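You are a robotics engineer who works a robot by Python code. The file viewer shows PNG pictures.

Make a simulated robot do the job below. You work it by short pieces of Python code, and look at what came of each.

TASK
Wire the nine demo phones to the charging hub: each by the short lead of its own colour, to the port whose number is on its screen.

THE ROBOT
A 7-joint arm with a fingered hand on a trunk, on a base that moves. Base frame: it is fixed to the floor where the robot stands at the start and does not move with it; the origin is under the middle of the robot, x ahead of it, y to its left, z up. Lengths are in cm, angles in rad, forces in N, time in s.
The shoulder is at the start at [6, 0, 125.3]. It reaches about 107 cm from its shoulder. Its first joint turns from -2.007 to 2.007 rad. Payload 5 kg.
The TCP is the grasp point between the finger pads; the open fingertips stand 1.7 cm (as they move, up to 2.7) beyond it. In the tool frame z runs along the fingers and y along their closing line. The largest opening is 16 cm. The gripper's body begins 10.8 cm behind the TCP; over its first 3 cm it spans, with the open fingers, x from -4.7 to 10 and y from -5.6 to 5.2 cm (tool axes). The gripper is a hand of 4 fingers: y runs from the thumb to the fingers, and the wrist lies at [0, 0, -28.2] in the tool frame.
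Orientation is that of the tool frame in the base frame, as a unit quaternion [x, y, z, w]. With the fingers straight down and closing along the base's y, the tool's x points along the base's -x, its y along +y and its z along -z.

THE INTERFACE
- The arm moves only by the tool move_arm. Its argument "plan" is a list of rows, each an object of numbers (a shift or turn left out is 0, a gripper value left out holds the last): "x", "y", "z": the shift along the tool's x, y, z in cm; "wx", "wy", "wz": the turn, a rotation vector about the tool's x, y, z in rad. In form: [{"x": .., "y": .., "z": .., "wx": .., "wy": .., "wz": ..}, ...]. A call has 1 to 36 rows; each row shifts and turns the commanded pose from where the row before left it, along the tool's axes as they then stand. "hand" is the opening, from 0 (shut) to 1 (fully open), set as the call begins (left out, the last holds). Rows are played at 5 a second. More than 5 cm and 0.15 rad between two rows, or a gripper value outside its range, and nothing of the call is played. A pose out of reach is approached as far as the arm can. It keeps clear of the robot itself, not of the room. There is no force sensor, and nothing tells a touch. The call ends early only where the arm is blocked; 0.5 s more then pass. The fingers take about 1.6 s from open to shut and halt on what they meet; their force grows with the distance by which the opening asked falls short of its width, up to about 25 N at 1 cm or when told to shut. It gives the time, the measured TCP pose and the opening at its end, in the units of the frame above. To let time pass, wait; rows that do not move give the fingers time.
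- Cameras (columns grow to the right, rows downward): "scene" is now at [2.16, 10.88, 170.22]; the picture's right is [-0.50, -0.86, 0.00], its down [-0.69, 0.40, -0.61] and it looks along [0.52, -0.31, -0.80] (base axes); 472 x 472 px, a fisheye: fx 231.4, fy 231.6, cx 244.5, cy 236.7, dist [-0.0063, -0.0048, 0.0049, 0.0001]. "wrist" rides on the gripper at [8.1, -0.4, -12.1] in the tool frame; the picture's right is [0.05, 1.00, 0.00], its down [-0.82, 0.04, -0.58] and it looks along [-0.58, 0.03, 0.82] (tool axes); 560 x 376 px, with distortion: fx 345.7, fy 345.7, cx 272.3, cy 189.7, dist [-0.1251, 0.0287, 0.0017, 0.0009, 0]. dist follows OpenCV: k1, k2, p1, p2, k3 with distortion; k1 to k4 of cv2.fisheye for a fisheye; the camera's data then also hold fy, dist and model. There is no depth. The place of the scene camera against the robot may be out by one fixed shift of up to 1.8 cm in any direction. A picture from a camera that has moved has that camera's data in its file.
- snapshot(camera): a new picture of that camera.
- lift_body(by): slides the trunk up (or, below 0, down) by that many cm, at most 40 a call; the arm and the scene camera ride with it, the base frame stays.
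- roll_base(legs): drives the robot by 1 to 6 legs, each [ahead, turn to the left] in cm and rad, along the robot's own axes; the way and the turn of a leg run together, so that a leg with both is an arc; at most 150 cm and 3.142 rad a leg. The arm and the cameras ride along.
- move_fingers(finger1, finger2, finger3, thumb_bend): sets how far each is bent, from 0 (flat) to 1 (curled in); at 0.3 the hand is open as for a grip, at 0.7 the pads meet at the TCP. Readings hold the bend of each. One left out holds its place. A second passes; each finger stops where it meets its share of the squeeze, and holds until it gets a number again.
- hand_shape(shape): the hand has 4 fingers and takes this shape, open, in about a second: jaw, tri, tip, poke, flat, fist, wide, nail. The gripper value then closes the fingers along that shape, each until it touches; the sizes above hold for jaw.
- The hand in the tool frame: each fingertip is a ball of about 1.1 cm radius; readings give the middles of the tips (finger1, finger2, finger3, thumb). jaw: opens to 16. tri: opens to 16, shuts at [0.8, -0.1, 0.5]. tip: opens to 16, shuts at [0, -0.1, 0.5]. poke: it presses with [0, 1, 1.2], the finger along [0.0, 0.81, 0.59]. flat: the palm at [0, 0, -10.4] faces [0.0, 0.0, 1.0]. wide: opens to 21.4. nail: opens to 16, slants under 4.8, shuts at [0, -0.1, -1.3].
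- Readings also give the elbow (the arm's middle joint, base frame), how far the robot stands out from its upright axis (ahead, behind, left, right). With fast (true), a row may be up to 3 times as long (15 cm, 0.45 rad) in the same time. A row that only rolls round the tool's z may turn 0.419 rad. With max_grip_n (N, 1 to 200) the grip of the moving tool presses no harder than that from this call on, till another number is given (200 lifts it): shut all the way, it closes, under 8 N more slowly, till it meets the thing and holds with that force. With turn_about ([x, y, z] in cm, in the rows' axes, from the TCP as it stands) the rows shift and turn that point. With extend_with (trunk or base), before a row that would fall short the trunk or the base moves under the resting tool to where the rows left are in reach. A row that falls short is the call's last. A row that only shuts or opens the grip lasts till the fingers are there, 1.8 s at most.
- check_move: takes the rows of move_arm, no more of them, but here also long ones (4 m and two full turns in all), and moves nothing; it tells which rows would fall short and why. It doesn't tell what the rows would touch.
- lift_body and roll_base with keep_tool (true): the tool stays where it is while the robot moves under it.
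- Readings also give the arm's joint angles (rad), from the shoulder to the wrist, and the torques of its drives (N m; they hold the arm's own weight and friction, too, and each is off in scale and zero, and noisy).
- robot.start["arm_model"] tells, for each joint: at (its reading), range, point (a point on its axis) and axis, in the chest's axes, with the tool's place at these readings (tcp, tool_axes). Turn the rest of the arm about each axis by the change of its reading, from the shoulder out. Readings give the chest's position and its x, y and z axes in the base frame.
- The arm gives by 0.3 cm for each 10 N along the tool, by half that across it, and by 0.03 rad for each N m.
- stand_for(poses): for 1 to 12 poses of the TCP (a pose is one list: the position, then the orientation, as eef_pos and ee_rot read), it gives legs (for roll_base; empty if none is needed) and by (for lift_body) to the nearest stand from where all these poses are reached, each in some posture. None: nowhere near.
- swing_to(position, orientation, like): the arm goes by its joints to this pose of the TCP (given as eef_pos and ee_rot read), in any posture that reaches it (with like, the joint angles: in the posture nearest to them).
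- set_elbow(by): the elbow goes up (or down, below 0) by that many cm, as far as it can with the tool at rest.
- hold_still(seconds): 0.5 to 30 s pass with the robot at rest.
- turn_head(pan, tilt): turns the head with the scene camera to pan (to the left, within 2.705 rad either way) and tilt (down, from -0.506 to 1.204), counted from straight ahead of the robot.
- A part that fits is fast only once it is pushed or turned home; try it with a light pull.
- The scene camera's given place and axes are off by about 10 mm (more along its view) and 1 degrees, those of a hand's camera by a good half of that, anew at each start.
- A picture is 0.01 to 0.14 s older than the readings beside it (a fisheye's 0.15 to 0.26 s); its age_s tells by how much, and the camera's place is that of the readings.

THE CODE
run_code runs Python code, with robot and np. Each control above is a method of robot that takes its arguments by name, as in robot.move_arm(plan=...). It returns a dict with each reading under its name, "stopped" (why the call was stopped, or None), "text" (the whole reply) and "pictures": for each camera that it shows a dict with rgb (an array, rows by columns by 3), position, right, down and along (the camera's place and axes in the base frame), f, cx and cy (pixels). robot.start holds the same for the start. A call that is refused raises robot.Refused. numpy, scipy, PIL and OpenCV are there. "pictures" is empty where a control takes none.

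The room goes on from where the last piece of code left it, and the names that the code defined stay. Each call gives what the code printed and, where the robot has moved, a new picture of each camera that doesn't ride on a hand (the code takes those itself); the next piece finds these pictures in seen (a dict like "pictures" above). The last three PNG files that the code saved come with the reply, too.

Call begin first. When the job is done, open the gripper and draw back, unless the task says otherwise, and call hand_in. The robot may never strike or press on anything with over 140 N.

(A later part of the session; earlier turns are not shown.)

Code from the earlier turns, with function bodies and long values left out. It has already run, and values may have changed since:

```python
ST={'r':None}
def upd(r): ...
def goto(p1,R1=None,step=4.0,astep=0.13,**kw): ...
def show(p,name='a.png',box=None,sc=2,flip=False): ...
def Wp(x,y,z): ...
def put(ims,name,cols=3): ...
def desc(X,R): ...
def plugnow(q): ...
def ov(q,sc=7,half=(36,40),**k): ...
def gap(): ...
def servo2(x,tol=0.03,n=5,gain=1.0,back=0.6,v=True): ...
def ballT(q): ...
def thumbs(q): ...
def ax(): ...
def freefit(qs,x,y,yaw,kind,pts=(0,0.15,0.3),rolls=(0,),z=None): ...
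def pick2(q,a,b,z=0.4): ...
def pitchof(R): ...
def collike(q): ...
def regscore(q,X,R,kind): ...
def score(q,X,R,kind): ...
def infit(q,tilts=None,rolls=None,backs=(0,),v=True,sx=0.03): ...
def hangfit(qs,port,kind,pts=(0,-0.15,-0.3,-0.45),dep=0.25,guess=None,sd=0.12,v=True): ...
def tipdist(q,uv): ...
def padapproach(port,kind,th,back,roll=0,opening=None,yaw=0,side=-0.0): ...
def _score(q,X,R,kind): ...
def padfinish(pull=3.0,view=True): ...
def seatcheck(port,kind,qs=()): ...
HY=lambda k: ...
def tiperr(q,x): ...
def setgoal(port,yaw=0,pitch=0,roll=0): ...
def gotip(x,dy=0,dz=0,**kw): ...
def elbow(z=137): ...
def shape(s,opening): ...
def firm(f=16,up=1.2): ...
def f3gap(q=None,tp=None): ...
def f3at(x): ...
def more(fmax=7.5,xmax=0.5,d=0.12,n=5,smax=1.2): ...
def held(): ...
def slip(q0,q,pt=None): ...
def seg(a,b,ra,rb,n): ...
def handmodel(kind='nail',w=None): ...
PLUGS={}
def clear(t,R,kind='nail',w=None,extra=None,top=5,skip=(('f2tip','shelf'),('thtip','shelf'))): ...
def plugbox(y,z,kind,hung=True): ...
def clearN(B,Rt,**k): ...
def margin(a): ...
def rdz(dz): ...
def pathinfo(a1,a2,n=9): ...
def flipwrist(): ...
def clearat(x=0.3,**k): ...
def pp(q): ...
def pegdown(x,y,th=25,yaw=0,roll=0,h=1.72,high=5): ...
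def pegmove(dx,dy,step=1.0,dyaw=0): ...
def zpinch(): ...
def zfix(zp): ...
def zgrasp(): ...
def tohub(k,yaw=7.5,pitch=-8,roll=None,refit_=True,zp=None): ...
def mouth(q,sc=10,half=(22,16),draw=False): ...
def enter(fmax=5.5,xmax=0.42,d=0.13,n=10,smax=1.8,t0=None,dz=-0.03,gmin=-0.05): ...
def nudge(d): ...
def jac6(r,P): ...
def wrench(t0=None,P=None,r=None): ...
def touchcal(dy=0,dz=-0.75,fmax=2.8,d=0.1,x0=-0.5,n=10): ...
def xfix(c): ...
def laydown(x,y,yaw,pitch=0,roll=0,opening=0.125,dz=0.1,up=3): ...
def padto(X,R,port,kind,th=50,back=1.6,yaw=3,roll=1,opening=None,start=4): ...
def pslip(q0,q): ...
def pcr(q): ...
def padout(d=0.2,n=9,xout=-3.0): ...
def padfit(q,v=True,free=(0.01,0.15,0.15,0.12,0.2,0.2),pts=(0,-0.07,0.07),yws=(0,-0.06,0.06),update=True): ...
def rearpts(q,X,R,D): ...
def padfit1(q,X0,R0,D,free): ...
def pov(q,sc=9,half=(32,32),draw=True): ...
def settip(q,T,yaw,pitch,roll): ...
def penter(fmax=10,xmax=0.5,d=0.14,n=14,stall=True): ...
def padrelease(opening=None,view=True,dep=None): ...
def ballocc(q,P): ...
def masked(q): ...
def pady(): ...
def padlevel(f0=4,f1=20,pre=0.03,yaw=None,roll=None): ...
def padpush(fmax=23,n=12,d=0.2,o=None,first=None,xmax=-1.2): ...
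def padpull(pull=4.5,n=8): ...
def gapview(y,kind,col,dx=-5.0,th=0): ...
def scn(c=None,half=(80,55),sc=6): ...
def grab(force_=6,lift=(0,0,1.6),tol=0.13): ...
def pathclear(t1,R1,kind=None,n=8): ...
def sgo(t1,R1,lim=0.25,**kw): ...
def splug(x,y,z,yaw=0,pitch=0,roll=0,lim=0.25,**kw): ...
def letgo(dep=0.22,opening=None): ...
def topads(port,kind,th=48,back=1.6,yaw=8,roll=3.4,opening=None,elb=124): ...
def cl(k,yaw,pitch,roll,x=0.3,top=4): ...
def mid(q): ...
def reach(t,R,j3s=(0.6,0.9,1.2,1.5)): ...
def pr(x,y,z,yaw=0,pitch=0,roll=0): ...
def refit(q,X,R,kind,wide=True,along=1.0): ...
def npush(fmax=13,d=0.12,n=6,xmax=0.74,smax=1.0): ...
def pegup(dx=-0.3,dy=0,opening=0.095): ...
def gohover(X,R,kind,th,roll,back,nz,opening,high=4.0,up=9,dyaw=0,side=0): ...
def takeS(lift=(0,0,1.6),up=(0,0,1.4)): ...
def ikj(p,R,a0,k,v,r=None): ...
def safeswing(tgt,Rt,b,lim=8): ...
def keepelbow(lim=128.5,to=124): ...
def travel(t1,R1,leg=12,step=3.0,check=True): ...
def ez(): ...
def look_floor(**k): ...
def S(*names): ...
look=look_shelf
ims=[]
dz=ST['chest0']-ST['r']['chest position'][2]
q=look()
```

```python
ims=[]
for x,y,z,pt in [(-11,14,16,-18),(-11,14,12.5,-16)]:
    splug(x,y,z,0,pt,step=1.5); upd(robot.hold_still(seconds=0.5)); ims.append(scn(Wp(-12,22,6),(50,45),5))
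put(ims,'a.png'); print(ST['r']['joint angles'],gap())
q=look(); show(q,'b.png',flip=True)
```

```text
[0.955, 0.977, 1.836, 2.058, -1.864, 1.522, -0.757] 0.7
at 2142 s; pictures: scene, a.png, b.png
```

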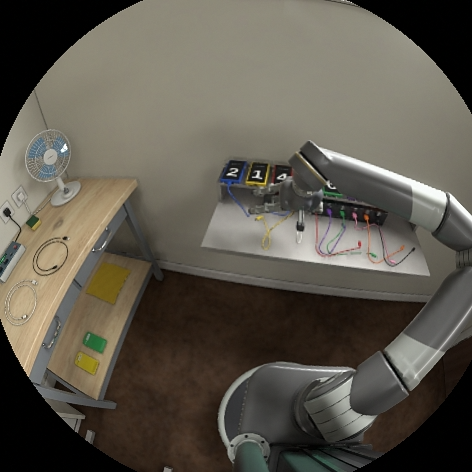

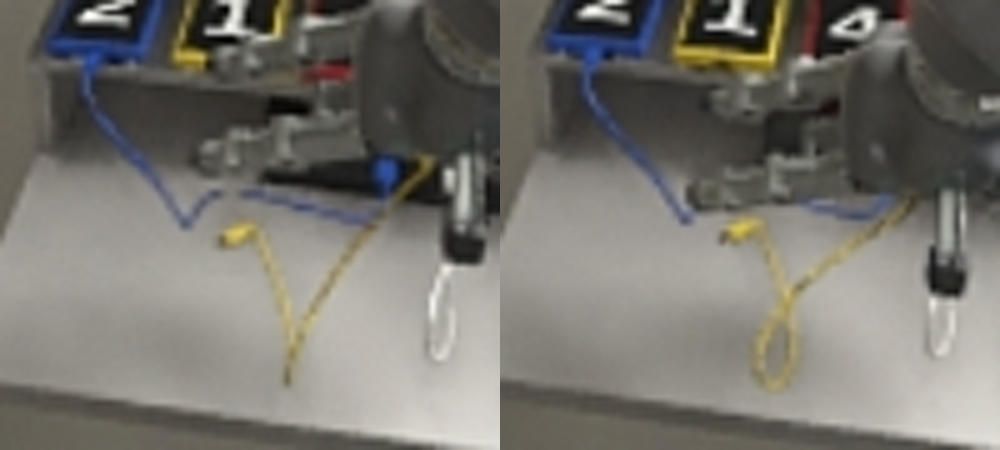

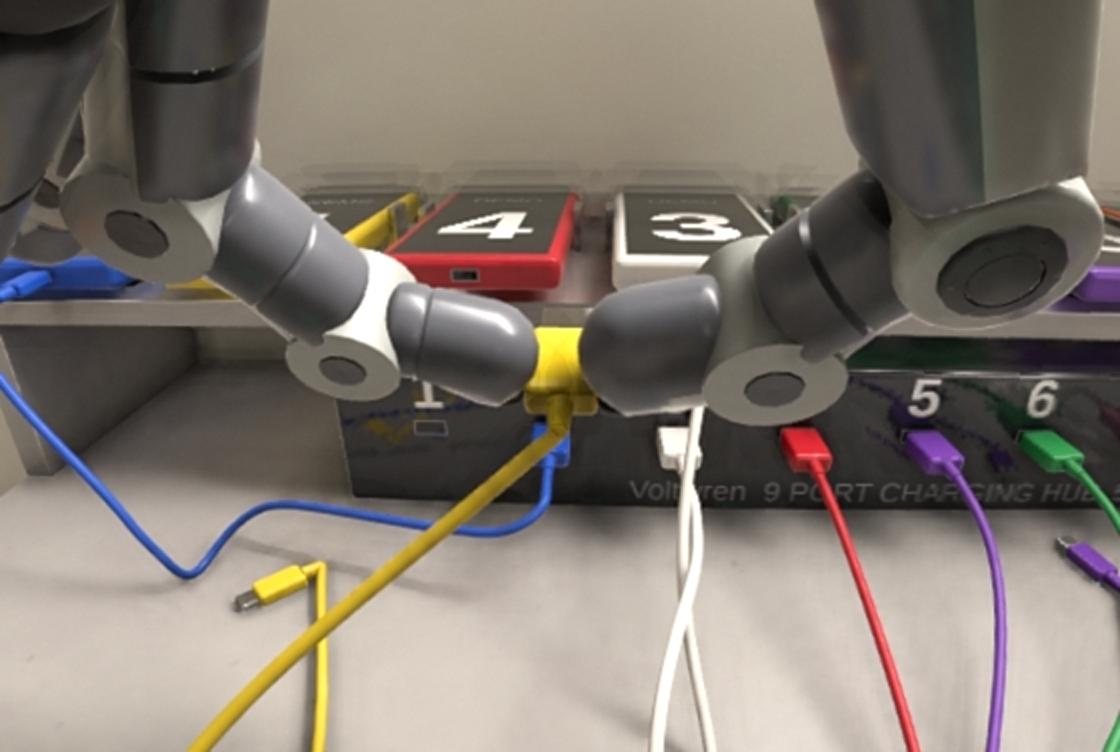

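```python
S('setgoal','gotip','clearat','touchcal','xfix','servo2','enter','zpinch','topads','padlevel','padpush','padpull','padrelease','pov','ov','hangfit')
splug(-10,19,12,0,-12,step=1.5); splug(-8,20.8,9,3,-6,step=1.5)
q=look(); infit(q); print(q['nlm'],desc(*plugnow(q))); show(q,'b.png',flip=True)
print(PLUGS.keys())
for yaw in (3,6.3):
  for pt in (0,-3,-5):
    for ro in (0,-2,-4):
        setgoal((HY(1),4),yaw,pt,ro); print(yaw,pt,ro,clearat(0.3))
```

```text
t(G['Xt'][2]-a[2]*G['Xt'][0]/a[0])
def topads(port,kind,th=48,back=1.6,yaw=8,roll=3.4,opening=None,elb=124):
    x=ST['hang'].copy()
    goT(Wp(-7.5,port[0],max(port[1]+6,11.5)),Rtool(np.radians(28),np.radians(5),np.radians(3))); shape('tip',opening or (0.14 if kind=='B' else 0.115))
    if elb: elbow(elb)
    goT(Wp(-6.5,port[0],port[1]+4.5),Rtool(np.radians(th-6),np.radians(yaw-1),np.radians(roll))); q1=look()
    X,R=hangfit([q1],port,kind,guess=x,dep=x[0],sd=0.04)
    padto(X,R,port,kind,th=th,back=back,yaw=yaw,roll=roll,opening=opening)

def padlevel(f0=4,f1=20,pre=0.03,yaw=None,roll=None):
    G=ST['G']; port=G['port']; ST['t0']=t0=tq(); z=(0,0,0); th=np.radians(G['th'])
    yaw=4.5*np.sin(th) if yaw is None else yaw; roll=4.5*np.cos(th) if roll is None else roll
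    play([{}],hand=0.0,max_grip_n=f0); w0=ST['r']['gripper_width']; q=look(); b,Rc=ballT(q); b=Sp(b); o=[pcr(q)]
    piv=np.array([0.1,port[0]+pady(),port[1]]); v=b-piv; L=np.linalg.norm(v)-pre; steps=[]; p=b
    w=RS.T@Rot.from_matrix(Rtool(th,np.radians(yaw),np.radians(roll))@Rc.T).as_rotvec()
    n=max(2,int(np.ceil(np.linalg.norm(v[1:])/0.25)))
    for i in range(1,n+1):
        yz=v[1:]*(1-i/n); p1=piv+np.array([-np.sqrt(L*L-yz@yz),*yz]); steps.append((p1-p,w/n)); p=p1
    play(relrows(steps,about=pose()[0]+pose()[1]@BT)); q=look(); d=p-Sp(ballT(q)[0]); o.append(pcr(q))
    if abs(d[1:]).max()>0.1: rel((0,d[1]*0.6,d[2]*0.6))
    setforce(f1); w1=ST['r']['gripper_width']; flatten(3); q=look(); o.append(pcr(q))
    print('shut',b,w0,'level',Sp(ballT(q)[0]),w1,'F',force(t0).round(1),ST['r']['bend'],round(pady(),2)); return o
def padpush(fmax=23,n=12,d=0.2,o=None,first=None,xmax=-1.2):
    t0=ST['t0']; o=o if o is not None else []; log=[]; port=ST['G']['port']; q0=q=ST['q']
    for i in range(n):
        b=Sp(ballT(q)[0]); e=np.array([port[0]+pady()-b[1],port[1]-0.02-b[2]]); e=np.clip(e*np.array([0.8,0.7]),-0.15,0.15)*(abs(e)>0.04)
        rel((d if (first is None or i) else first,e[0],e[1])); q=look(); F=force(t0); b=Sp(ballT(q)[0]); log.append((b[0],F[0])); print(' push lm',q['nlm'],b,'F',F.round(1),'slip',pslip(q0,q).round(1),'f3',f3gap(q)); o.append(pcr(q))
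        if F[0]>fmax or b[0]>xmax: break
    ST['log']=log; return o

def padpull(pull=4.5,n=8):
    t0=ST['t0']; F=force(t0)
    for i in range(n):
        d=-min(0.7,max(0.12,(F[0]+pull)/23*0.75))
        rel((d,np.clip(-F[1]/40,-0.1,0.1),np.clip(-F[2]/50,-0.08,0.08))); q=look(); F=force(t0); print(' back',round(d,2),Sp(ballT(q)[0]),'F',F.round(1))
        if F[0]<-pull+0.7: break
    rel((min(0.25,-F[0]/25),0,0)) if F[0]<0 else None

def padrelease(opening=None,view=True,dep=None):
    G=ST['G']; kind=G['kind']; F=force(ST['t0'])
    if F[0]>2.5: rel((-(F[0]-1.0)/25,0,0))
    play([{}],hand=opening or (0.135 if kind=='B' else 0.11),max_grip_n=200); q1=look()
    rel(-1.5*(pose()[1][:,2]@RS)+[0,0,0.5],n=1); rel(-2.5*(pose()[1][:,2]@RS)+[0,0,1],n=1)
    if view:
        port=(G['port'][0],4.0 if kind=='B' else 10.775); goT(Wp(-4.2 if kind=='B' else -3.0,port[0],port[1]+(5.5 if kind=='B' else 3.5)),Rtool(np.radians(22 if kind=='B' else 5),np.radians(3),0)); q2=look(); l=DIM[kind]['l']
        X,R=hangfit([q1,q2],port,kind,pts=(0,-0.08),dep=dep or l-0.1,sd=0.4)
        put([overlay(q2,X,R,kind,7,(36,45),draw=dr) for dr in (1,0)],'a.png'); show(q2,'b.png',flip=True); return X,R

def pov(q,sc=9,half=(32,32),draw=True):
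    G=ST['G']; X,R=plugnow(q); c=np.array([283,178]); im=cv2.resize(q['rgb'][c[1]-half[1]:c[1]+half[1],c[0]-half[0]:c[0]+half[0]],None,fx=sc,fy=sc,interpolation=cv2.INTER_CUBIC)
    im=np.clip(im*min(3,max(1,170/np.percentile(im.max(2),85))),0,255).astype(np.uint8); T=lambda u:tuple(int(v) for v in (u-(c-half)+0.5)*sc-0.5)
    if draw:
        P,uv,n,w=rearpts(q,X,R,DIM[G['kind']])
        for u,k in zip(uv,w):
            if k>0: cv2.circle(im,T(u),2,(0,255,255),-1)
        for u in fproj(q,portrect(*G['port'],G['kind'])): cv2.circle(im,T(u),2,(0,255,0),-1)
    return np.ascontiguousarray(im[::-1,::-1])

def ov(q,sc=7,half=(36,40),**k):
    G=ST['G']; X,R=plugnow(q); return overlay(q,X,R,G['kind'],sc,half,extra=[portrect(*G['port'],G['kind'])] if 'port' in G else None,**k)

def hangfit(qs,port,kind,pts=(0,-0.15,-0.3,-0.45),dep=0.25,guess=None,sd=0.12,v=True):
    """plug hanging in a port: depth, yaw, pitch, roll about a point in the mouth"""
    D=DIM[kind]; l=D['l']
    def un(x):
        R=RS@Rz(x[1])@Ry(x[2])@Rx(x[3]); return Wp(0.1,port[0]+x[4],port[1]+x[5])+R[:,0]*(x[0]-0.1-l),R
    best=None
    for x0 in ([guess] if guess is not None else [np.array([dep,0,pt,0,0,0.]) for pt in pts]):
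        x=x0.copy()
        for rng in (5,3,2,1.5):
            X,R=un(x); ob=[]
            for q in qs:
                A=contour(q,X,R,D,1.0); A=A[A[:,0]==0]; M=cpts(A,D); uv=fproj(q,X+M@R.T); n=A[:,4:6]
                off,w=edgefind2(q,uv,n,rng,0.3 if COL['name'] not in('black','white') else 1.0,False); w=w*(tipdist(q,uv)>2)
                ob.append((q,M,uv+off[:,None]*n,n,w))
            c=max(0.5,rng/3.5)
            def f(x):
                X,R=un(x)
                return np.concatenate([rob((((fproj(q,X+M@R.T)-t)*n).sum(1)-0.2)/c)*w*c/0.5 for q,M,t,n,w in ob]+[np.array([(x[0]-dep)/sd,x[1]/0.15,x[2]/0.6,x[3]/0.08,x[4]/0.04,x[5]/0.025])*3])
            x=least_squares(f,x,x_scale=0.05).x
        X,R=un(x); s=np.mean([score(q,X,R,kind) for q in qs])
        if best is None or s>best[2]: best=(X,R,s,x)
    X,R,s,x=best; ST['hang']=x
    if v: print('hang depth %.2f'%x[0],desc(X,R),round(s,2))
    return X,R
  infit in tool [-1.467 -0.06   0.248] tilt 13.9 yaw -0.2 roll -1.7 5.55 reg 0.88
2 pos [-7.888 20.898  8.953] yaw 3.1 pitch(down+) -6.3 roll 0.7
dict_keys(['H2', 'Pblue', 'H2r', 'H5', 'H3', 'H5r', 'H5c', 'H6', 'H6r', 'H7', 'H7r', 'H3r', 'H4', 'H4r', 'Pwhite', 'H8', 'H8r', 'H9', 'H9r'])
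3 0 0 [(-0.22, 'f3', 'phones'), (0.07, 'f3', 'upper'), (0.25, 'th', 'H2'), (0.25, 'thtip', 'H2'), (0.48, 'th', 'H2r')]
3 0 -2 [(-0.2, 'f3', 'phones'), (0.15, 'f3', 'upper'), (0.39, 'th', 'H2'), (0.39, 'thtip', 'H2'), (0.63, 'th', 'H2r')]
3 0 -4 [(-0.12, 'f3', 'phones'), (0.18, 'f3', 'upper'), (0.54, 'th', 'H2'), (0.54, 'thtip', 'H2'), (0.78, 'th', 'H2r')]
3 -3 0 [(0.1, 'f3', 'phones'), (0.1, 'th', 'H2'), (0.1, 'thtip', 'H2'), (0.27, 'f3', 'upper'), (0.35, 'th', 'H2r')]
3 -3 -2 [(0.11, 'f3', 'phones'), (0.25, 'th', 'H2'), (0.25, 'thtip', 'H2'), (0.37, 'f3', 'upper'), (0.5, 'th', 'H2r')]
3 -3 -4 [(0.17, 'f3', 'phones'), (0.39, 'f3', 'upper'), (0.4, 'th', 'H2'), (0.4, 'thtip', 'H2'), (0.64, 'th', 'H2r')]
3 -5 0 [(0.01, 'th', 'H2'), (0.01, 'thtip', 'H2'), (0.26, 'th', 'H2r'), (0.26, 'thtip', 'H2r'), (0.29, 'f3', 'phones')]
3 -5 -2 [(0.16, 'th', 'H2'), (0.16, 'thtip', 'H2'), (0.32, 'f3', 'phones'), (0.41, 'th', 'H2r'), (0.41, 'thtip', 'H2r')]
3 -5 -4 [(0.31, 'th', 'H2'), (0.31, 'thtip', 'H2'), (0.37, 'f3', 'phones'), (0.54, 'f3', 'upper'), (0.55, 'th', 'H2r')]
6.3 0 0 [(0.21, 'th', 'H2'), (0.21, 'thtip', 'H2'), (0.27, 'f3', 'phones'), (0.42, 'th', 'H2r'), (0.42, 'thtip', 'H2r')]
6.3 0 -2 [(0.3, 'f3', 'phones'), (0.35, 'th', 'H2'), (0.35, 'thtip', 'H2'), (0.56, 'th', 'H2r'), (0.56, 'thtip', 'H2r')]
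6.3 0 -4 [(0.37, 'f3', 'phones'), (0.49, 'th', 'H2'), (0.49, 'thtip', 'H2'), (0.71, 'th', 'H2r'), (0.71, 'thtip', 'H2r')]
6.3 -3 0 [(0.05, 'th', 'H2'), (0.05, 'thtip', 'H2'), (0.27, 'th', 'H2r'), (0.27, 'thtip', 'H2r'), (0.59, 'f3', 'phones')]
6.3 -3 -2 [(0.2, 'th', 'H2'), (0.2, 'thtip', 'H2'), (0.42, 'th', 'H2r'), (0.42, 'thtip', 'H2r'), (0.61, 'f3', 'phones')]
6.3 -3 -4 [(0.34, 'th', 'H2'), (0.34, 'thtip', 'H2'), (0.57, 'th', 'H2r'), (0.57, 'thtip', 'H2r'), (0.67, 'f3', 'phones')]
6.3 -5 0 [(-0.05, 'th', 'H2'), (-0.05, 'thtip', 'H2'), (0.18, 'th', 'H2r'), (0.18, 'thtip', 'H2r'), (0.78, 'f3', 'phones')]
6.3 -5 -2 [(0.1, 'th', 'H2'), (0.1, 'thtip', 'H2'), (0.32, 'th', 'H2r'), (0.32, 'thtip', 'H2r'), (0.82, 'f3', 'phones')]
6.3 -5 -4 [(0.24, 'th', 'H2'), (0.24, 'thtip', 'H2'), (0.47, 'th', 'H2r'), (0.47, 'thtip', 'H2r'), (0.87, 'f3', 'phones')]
at 2144 s; pictures: scene, b.png
```

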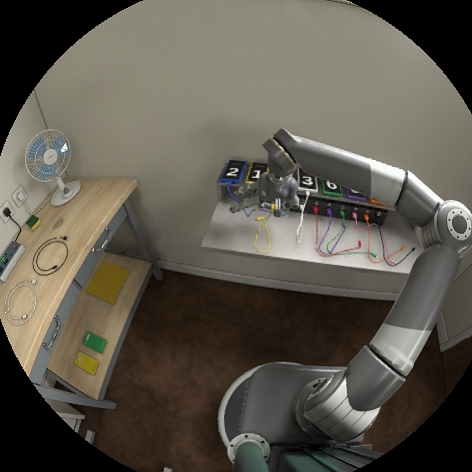

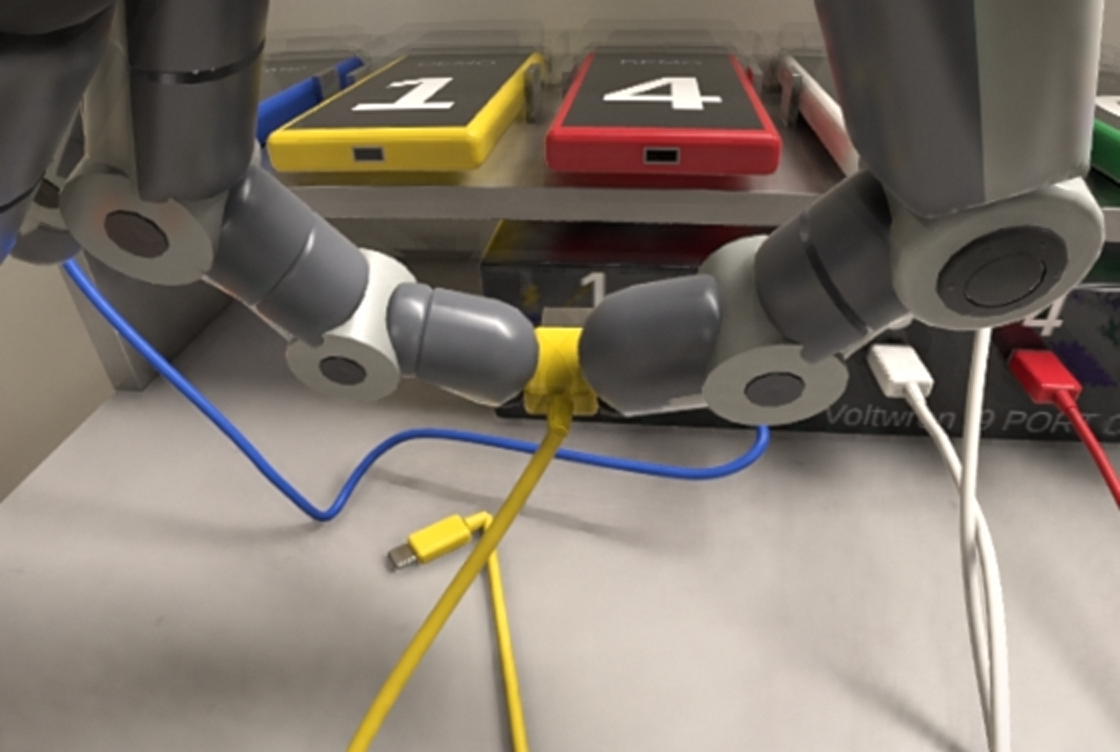

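```python
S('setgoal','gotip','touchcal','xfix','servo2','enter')
setgoal((HY(1),4),6.3,-2,-3); print(clearat(0.3))
gotip(-2.5,dz=0.75)
q=look(); infit(q); print(q['nlm'],desc(*plugnow(q))); put([ov(q,sc=7),ov(q,sc=7,draw=False)],'a.png'); show(q,'b.png',flip=True)
```

```text
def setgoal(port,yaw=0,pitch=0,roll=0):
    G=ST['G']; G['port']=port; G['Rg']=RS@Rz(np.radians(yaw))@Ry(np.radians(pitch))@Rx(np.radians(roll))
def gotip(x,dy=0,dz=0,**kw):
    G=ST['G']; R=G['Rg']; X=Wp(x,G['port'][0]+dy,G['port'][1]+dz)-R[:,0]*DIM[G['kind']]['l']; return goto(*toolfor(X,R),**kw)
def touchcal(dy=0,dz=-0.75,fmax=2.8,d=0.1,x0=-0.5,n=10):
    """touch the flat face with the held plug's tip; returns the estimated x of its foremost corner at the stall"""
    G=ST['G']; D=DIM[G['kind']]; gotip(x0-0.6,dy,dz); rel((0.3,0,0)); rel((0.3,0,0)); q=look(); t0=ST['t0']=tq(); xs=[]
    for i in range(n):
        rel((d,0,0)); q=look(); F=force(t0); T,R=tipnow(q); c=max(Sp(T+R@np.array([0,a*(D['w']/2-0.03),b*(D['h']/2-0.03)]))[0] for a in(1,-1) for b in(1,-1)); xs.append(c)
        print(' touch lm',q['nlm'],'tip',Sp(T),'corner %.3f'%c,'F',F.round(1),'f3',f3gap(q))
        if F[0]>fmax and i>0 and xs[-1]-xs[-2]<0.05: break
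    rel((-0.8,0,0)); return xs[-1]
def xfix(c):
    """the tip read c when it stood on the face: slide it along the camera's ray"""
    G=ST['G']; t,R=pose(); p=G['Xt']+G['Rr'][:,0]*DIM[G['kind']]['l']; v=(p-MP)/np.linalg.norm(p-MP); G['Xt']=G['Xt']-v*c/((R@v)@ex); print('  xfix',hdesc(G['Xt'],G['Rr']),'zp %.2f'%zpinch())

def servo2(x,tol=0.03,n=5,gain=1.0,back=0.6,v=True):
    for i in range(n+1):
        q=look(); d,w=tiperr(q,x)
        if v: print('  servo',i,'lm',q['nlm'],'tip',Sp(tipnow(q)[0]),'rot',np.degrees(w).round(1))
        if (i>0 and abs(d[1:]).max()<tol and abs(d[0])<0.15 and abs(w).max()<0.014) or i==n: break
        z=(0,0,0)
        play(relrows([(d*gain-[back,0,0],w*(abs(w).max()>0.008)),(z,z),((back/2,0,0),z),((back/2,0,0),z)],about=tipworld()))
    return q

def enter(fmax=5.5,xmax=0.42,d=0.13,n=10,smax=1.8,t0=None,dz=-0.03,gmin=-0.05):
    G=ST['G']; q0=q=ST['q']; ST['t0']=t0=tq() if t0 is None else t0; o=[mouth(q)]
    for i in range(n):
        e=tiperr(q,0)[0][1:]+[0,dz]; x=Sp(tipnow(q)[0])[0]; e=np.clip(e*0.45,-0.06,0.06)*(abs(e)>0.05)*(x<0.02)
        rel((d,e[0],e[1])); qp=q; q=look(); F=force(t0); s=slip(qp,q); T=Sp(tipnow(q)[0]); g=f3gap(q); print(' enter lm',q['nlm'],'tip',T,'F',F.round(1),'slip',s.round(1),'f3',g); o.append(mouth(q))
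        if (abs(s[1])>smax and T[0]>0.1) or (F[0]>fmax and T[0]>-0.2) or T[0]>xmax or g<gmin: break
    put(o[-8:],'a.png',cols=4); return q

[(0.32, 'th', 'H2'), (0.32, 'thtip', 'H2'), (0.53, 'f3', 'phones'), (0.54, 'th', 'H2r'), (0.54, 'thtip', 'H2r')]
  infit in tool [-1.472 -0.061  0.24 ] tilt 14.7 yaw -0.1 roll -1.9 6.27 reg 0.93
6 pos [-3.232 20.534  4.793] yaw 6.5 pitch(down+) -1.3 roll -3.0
at 2145 s; pictures: scene, a.png, b.png
```

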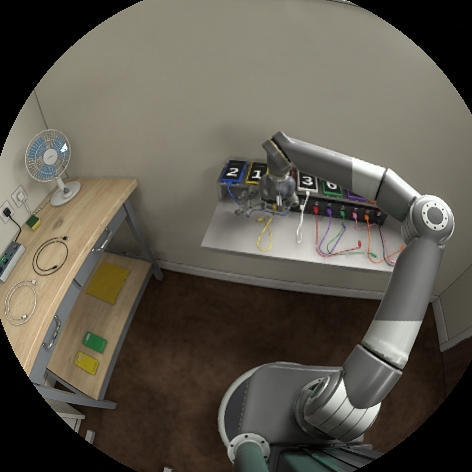

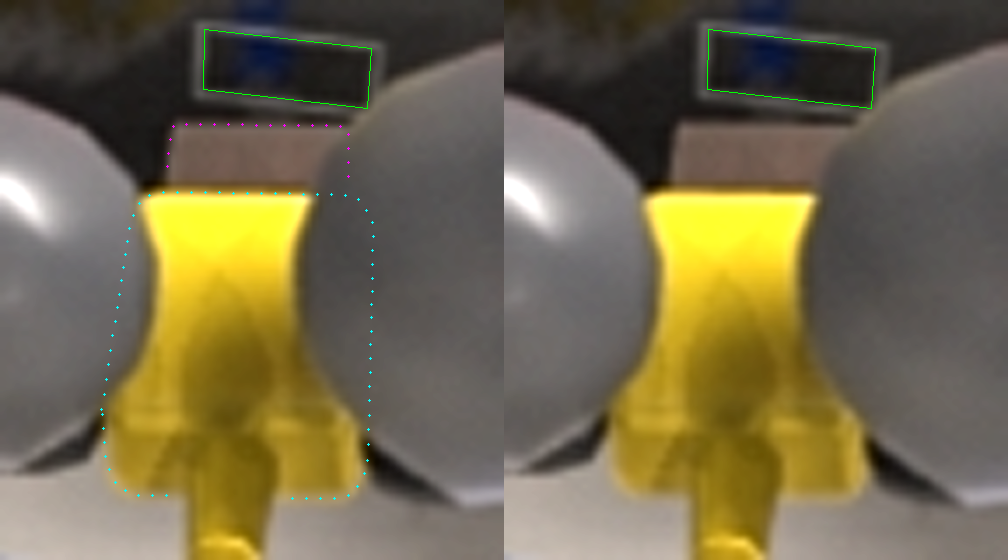

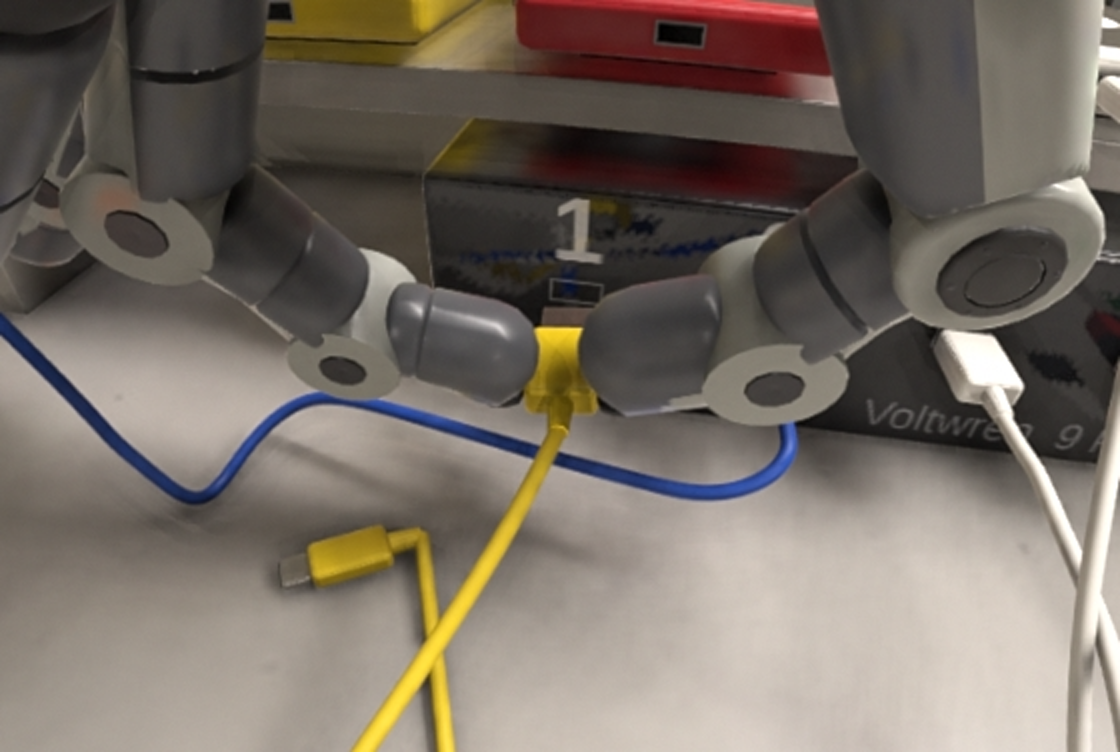

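```python
c=touchcal(dy=0,dz=0.75,fmax=2.5); print(c); xfix(c-0.015)
gotip(-1); q=servo2(-0.35,tol=.05,n=4)
put([ov(q,sc=7),ov(q,sc=7,draw=False)],'a.png'); show(q,'b.png',flip=True)
```

```text
touch lm 3 tip [-0.552 21.038  4.629] corner -0.481 F [-0.3 -0.2  0.7] f3 1.5
 touch lm 2 tip [-0.49  21.068  4.621] corner -0.418 F [-0.   0.1 -0.1] f3 1.44
 touch lm 2 tip [-0.438 20.964  4.611] corner -0.367 F [ 0.1 -0.   0.1] f3 1.38
 touch lm 2 tip [-0.291 21.049  4.594] corner -0.220 F [0.3 0.2 0.1] f3 1.24
 touch lm 2 tip [-0.217 21.076  4.584] corner -0.146 F [ 0.4 -0.4  1.3] f3 1.17
 touch lm 2 tip [-0.205 21.086  4.587] corner -0.134 F [3.1 0.5 0.4] f3 1.15
-0.13443586748164818
  xfix in tool [-1.588 -0.055  0.378] tilt 14.7 yaw -0.1 roll -1.9 zp -0.04
  servo 0 lm 4 tip [-1.243 20.774  4.055] rot [ 0.  -0.3  0.3]
  servo 1 lm 2 tip [-0.145 20.735  3.933] rot [ 0.  -0.4  0.3]
  servo 2 lm 2 tip [-0.403 20.827  4.076] rot [ 0.1 -0.4  0.3]
  servo 3 lm 2 tip [-0.369 20.698  4.01 ] rot [ 0.1 -0.4  0.3]
  servo 4 lm 2 tip [-0.377 20.866  3.934] rot [ 0.1 -0.3  0.3]
at 2157 s; pictures: scene, a.png, b.png
```

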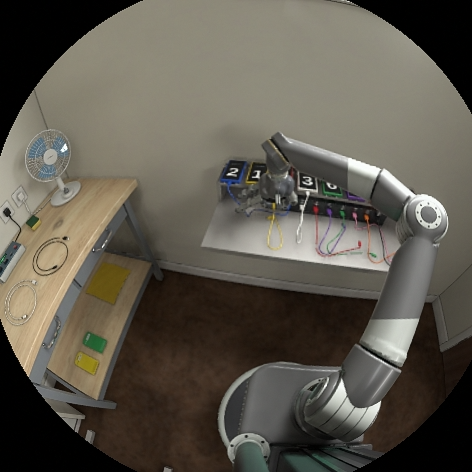

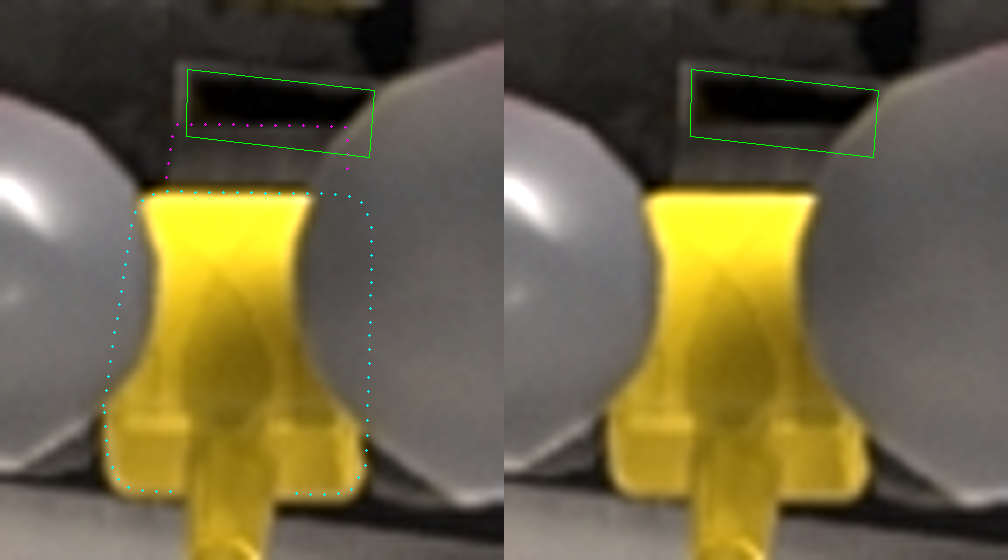

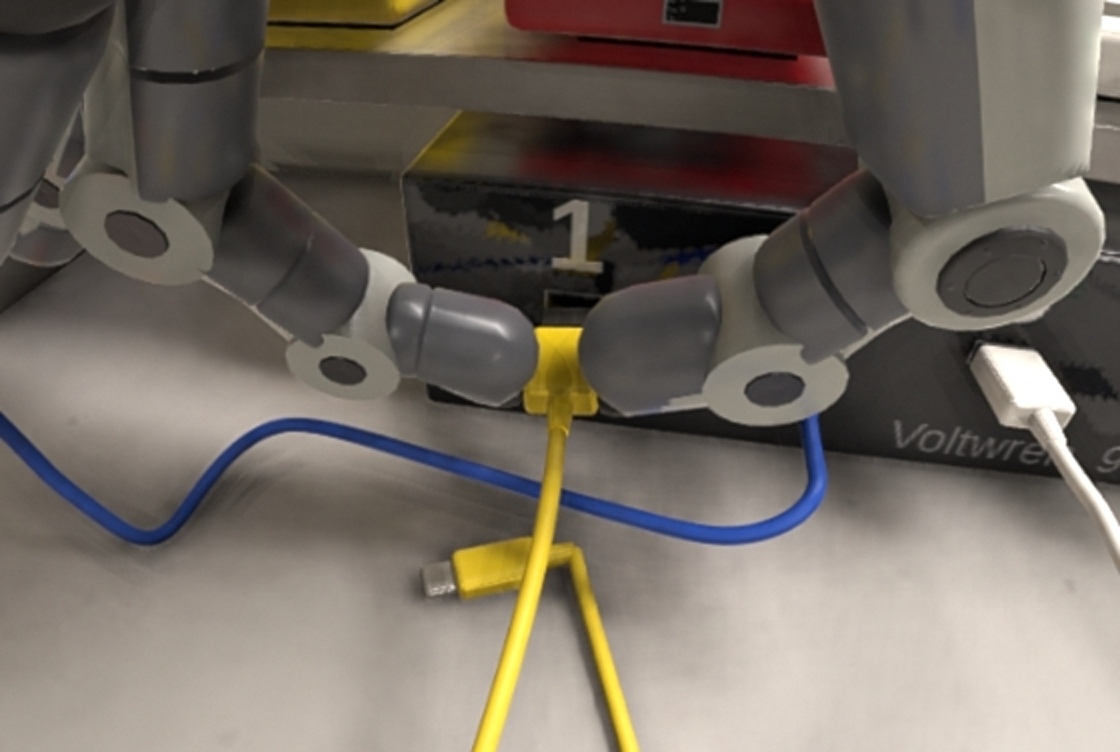

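```python
q=enter(fmax=6.5,xmax=0.34,dz=0,gmin=-0.1); show(q,'b.png',flip=True)
```

```text
enter lm 2 tip [-0.227 20.968  4.08 ] F [-0.3  0.  -0.2] slip [-0. -0.  1.] f3 1.23
 enter lm 2 tip [-0.046 20.821  4.022] F [-0.5  0.2 -0.3] slip [-0. -0.  1.] f3 1.09
 enter lm 1 tip [ 0.011 20.873  4.038] F [ 0.6  0.5 -0.3] slip [ 0.  -0.1  1. ] f3 1.04
 enter lm 1 tip [ 0.014 20.867  4.04 ] F [ 3.1 -0.8 -0.5] slip [0. 0. 1.] f3 1.04
 enter lm 1 tip [ 0.196 20.807  4.007] F [ 5.5 -1.1 -0.6] slip [-0. -0.  1.] f3 0.87
 enter lm 1 tip [ 0.194 20.824  4.105] F [ 5.9 -1.4  0.1] slip [ 0.1 -0.   1. ] f3 0.84
 enter lm 1 tip [ 0.211 20.835  4.079] F [ 7.1  0.1 -1.2] slip [-0.1  0.1  1. ] f3 0.82
at 2161 s; pictures: scene, a.png, b.png
```

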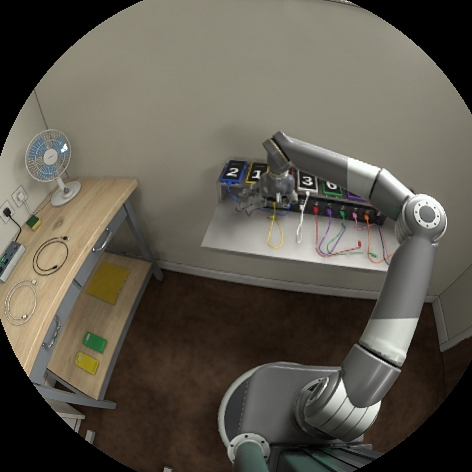

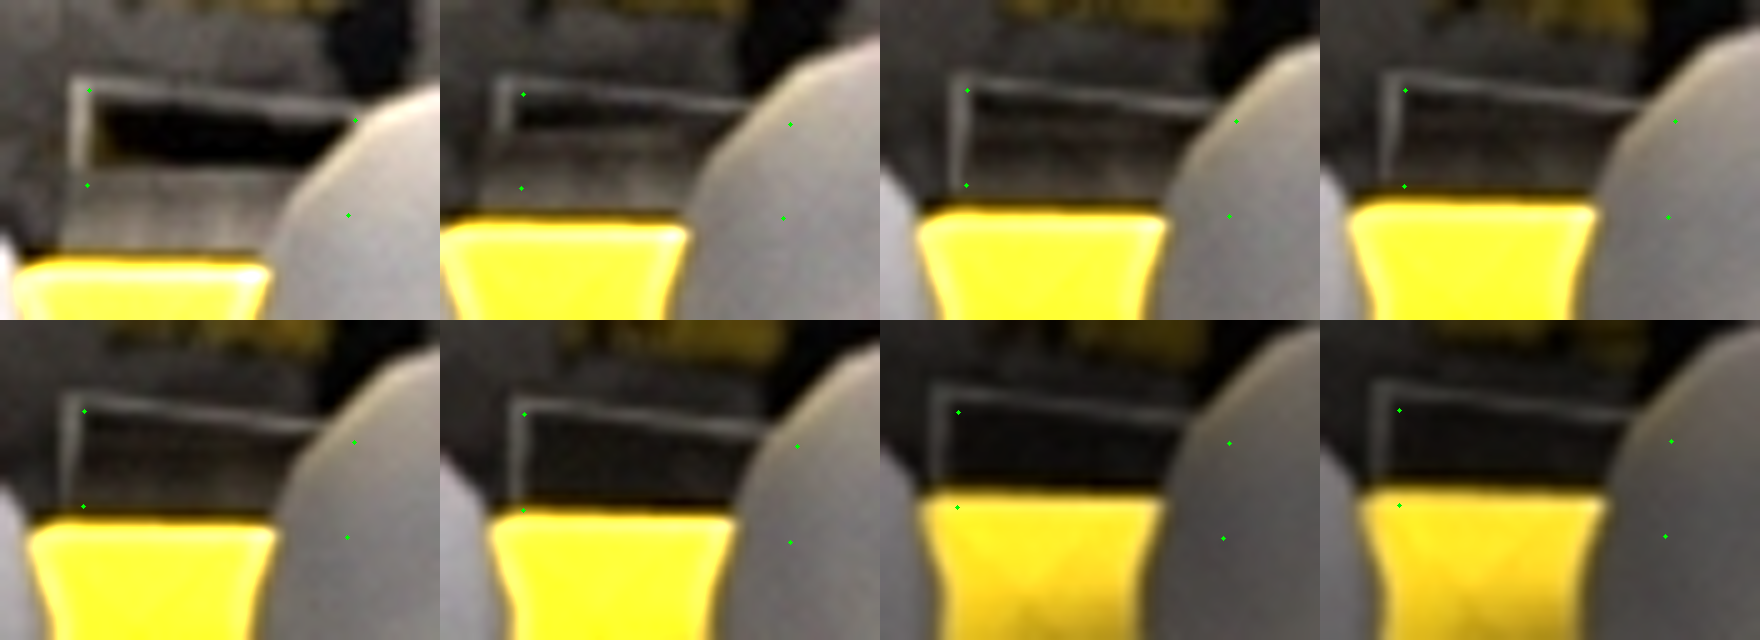

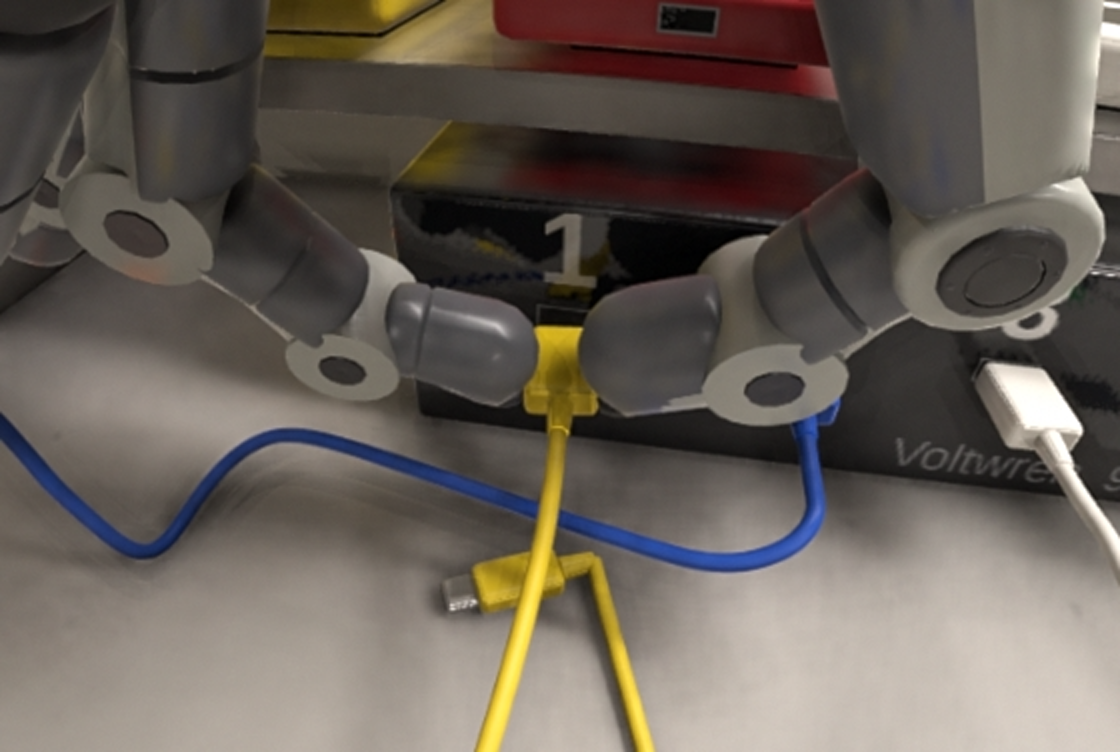

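```python
X,R=letgo(0.25)
```

```text
hang depth 0.27 pos [-0.64  20.815  3.975] yaw -1.7 pitch(down+) -3.5 roll -1.2 4.0
at 2164 s; pictures: scene, a.png, b.png
```

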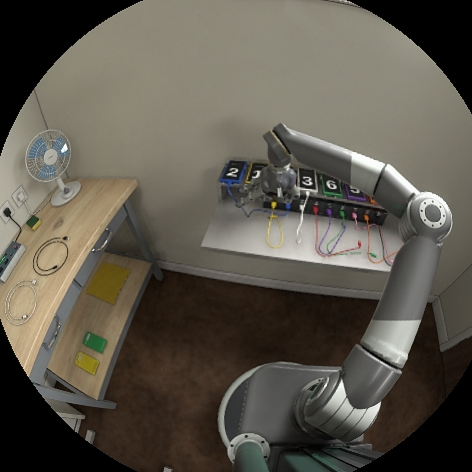

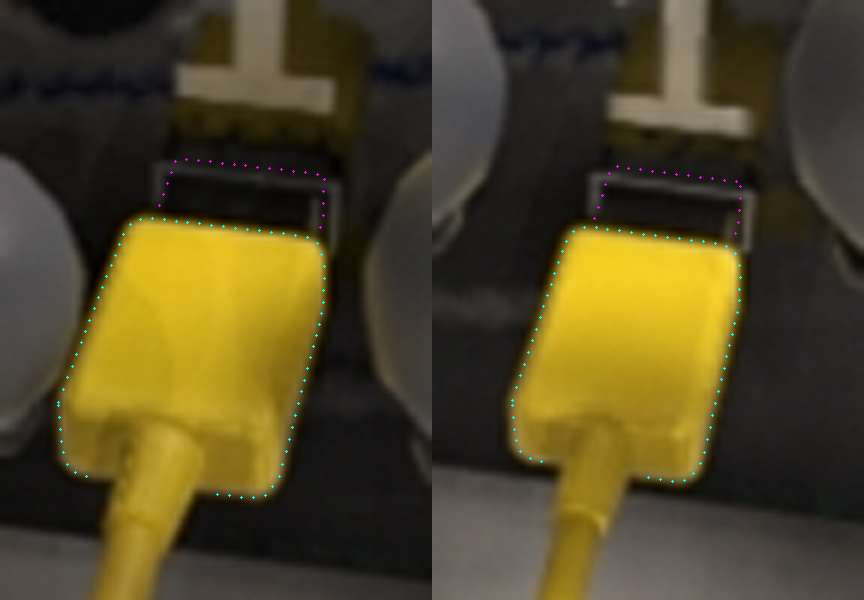

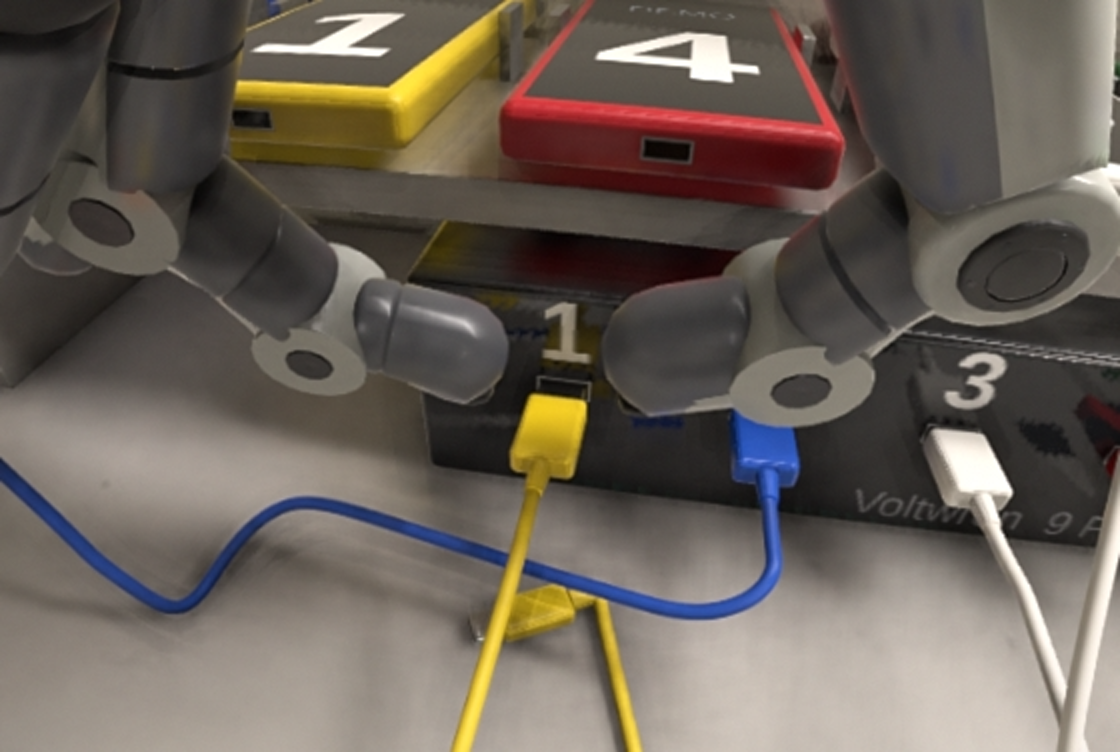

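```python
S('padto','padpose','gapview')
topads((HY(1),4),'B',th=46,yaw=3.5,roll=1.5,opening=0.128)
```

```text
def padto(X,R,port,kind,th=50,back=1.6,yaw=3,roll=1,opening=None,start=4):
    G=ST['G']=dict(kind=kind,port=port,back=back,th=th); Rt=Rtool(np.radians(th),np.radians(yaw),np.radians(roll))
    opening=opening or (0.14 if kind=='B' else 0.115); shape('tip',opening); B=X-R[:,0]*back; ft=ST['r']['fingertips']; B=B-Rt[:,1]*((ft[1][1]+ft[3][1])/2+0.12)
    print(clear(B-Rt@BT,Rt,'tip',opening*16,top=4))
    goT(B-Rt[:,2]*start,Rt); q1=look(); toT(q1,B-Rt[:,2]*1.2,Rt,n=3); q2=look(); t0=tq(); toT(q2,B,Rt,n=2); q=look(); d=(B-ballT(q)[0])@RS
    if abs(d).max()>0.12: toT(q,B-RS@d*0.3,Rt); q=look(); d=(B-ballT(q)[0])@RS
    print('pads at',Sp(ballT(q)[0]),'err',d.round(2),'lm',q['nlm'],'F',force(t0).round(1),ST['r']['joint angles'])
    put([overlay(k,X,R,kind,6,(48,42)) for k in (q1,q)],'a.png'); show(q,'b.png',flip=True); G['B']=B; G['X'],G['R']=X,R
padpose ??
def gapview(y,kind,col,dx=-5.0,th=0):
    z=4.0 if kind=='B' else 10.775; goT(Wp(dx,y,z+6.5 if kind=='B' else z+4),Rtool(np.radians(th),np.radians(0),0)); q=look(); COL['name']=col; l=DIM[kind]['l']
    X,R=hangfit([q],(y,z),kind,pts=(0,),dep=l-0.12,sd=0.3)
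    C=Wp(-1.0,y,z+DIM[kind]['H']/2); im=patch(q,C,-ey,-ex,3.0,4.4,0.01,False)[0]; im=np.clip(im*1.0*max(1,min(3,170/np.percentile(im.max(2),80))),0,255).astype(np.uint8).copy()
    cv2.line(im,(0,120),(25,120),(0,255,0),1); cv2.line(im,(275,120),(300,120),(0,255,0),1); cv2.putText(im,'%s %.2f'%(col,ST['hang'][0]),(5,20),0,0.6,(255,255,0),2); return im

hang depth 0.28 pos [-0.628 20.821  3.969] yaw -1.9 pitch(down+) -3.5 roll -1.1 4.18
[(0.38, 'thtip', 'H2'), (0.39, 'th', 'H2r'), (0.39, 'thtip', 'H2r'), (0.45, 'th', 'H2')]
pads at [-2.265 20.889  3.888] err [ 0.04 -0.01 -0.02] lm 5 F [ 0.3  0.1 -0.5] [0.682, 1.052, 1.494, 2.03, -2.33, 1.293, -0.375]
at 2174 s; pictures: scene, a.png, b.png
```

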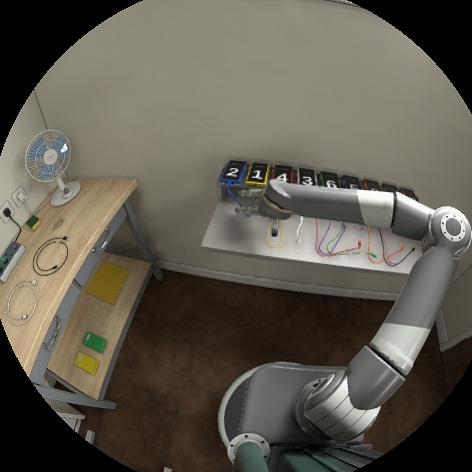

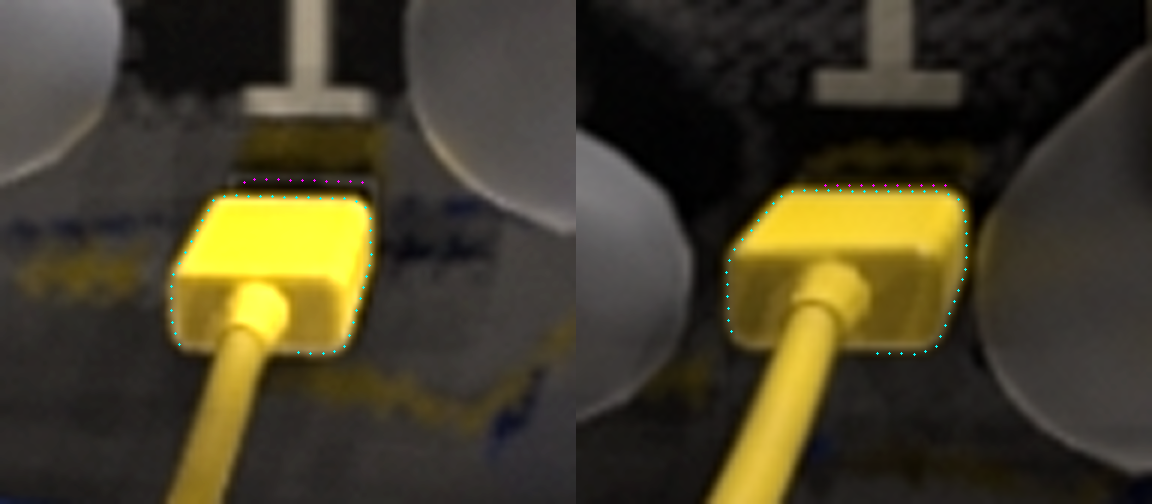

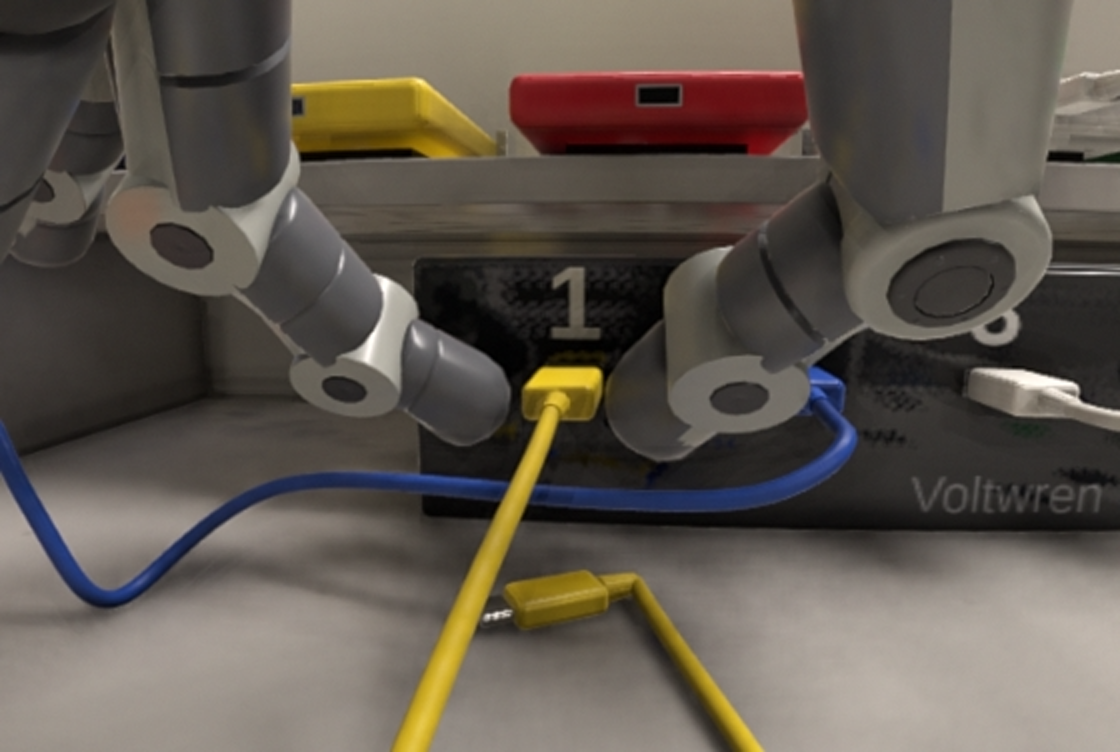

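```python
o=padlevel(); o=padpush(fmax=22,o=o,xmax=-1.42); put(o[-8:],'a.png',cols=4)
```

```text
shut [-2.255 20.853  3.887] 1.27 level [-2.244 20.919  3.983] 1.12 F [-1.   1.3  1. ] [0.01, 0.68, 0.01, 0.67] 0.14
 push lm 5 [-2.2   20.935  3.968] F [3.2 1.7 1.9] slip [ 0.2 -0.1  1. ] f3 1.8
 push lm 4 [-2.148 20.914  3.97 ] F [6.3 1.7 0.8] slip [-0.  -0.2  1. ] f3 1.76
 push lm 4 [-2.008 20.914  3.985] F [8.9 2.2 1.5] slip [ 0.  -0.1  1. ] f3 1.61
 push lm 4 [-1.92  20.918  4.009] F [11.8  2.8  0.9] slip [0.3 0.  1. ] f3 1.48
 push lm 4 [-1.639 20.902  3.999] F [11.5  3.3  0.9] slip [0.1 0.1 1. ] f3 1.21
 push lm 4 [-1.546 20.911  4.003] F [12.7  3.2  1.4] slip [ 0.1 -0.1  1. ] f3 1.13
 push lm 4 [-1.53  20.904  3.998] F [17.7  3.   1.5] slip [ 0.3 -0.   1. ] f3 1.1
 push lm 4 [-1.49  20.965  3.999] F [21.7  3.4  2. ] slip [-0.6  0.1  1. ] f3 0.98
 push lm 4 [-1.481 20.955  3.994] F [26.1  2.8  1.9] slip [-0.5  0.2  1. ] f3 0.95
at 2182 s; pictures: scene, a.png
```

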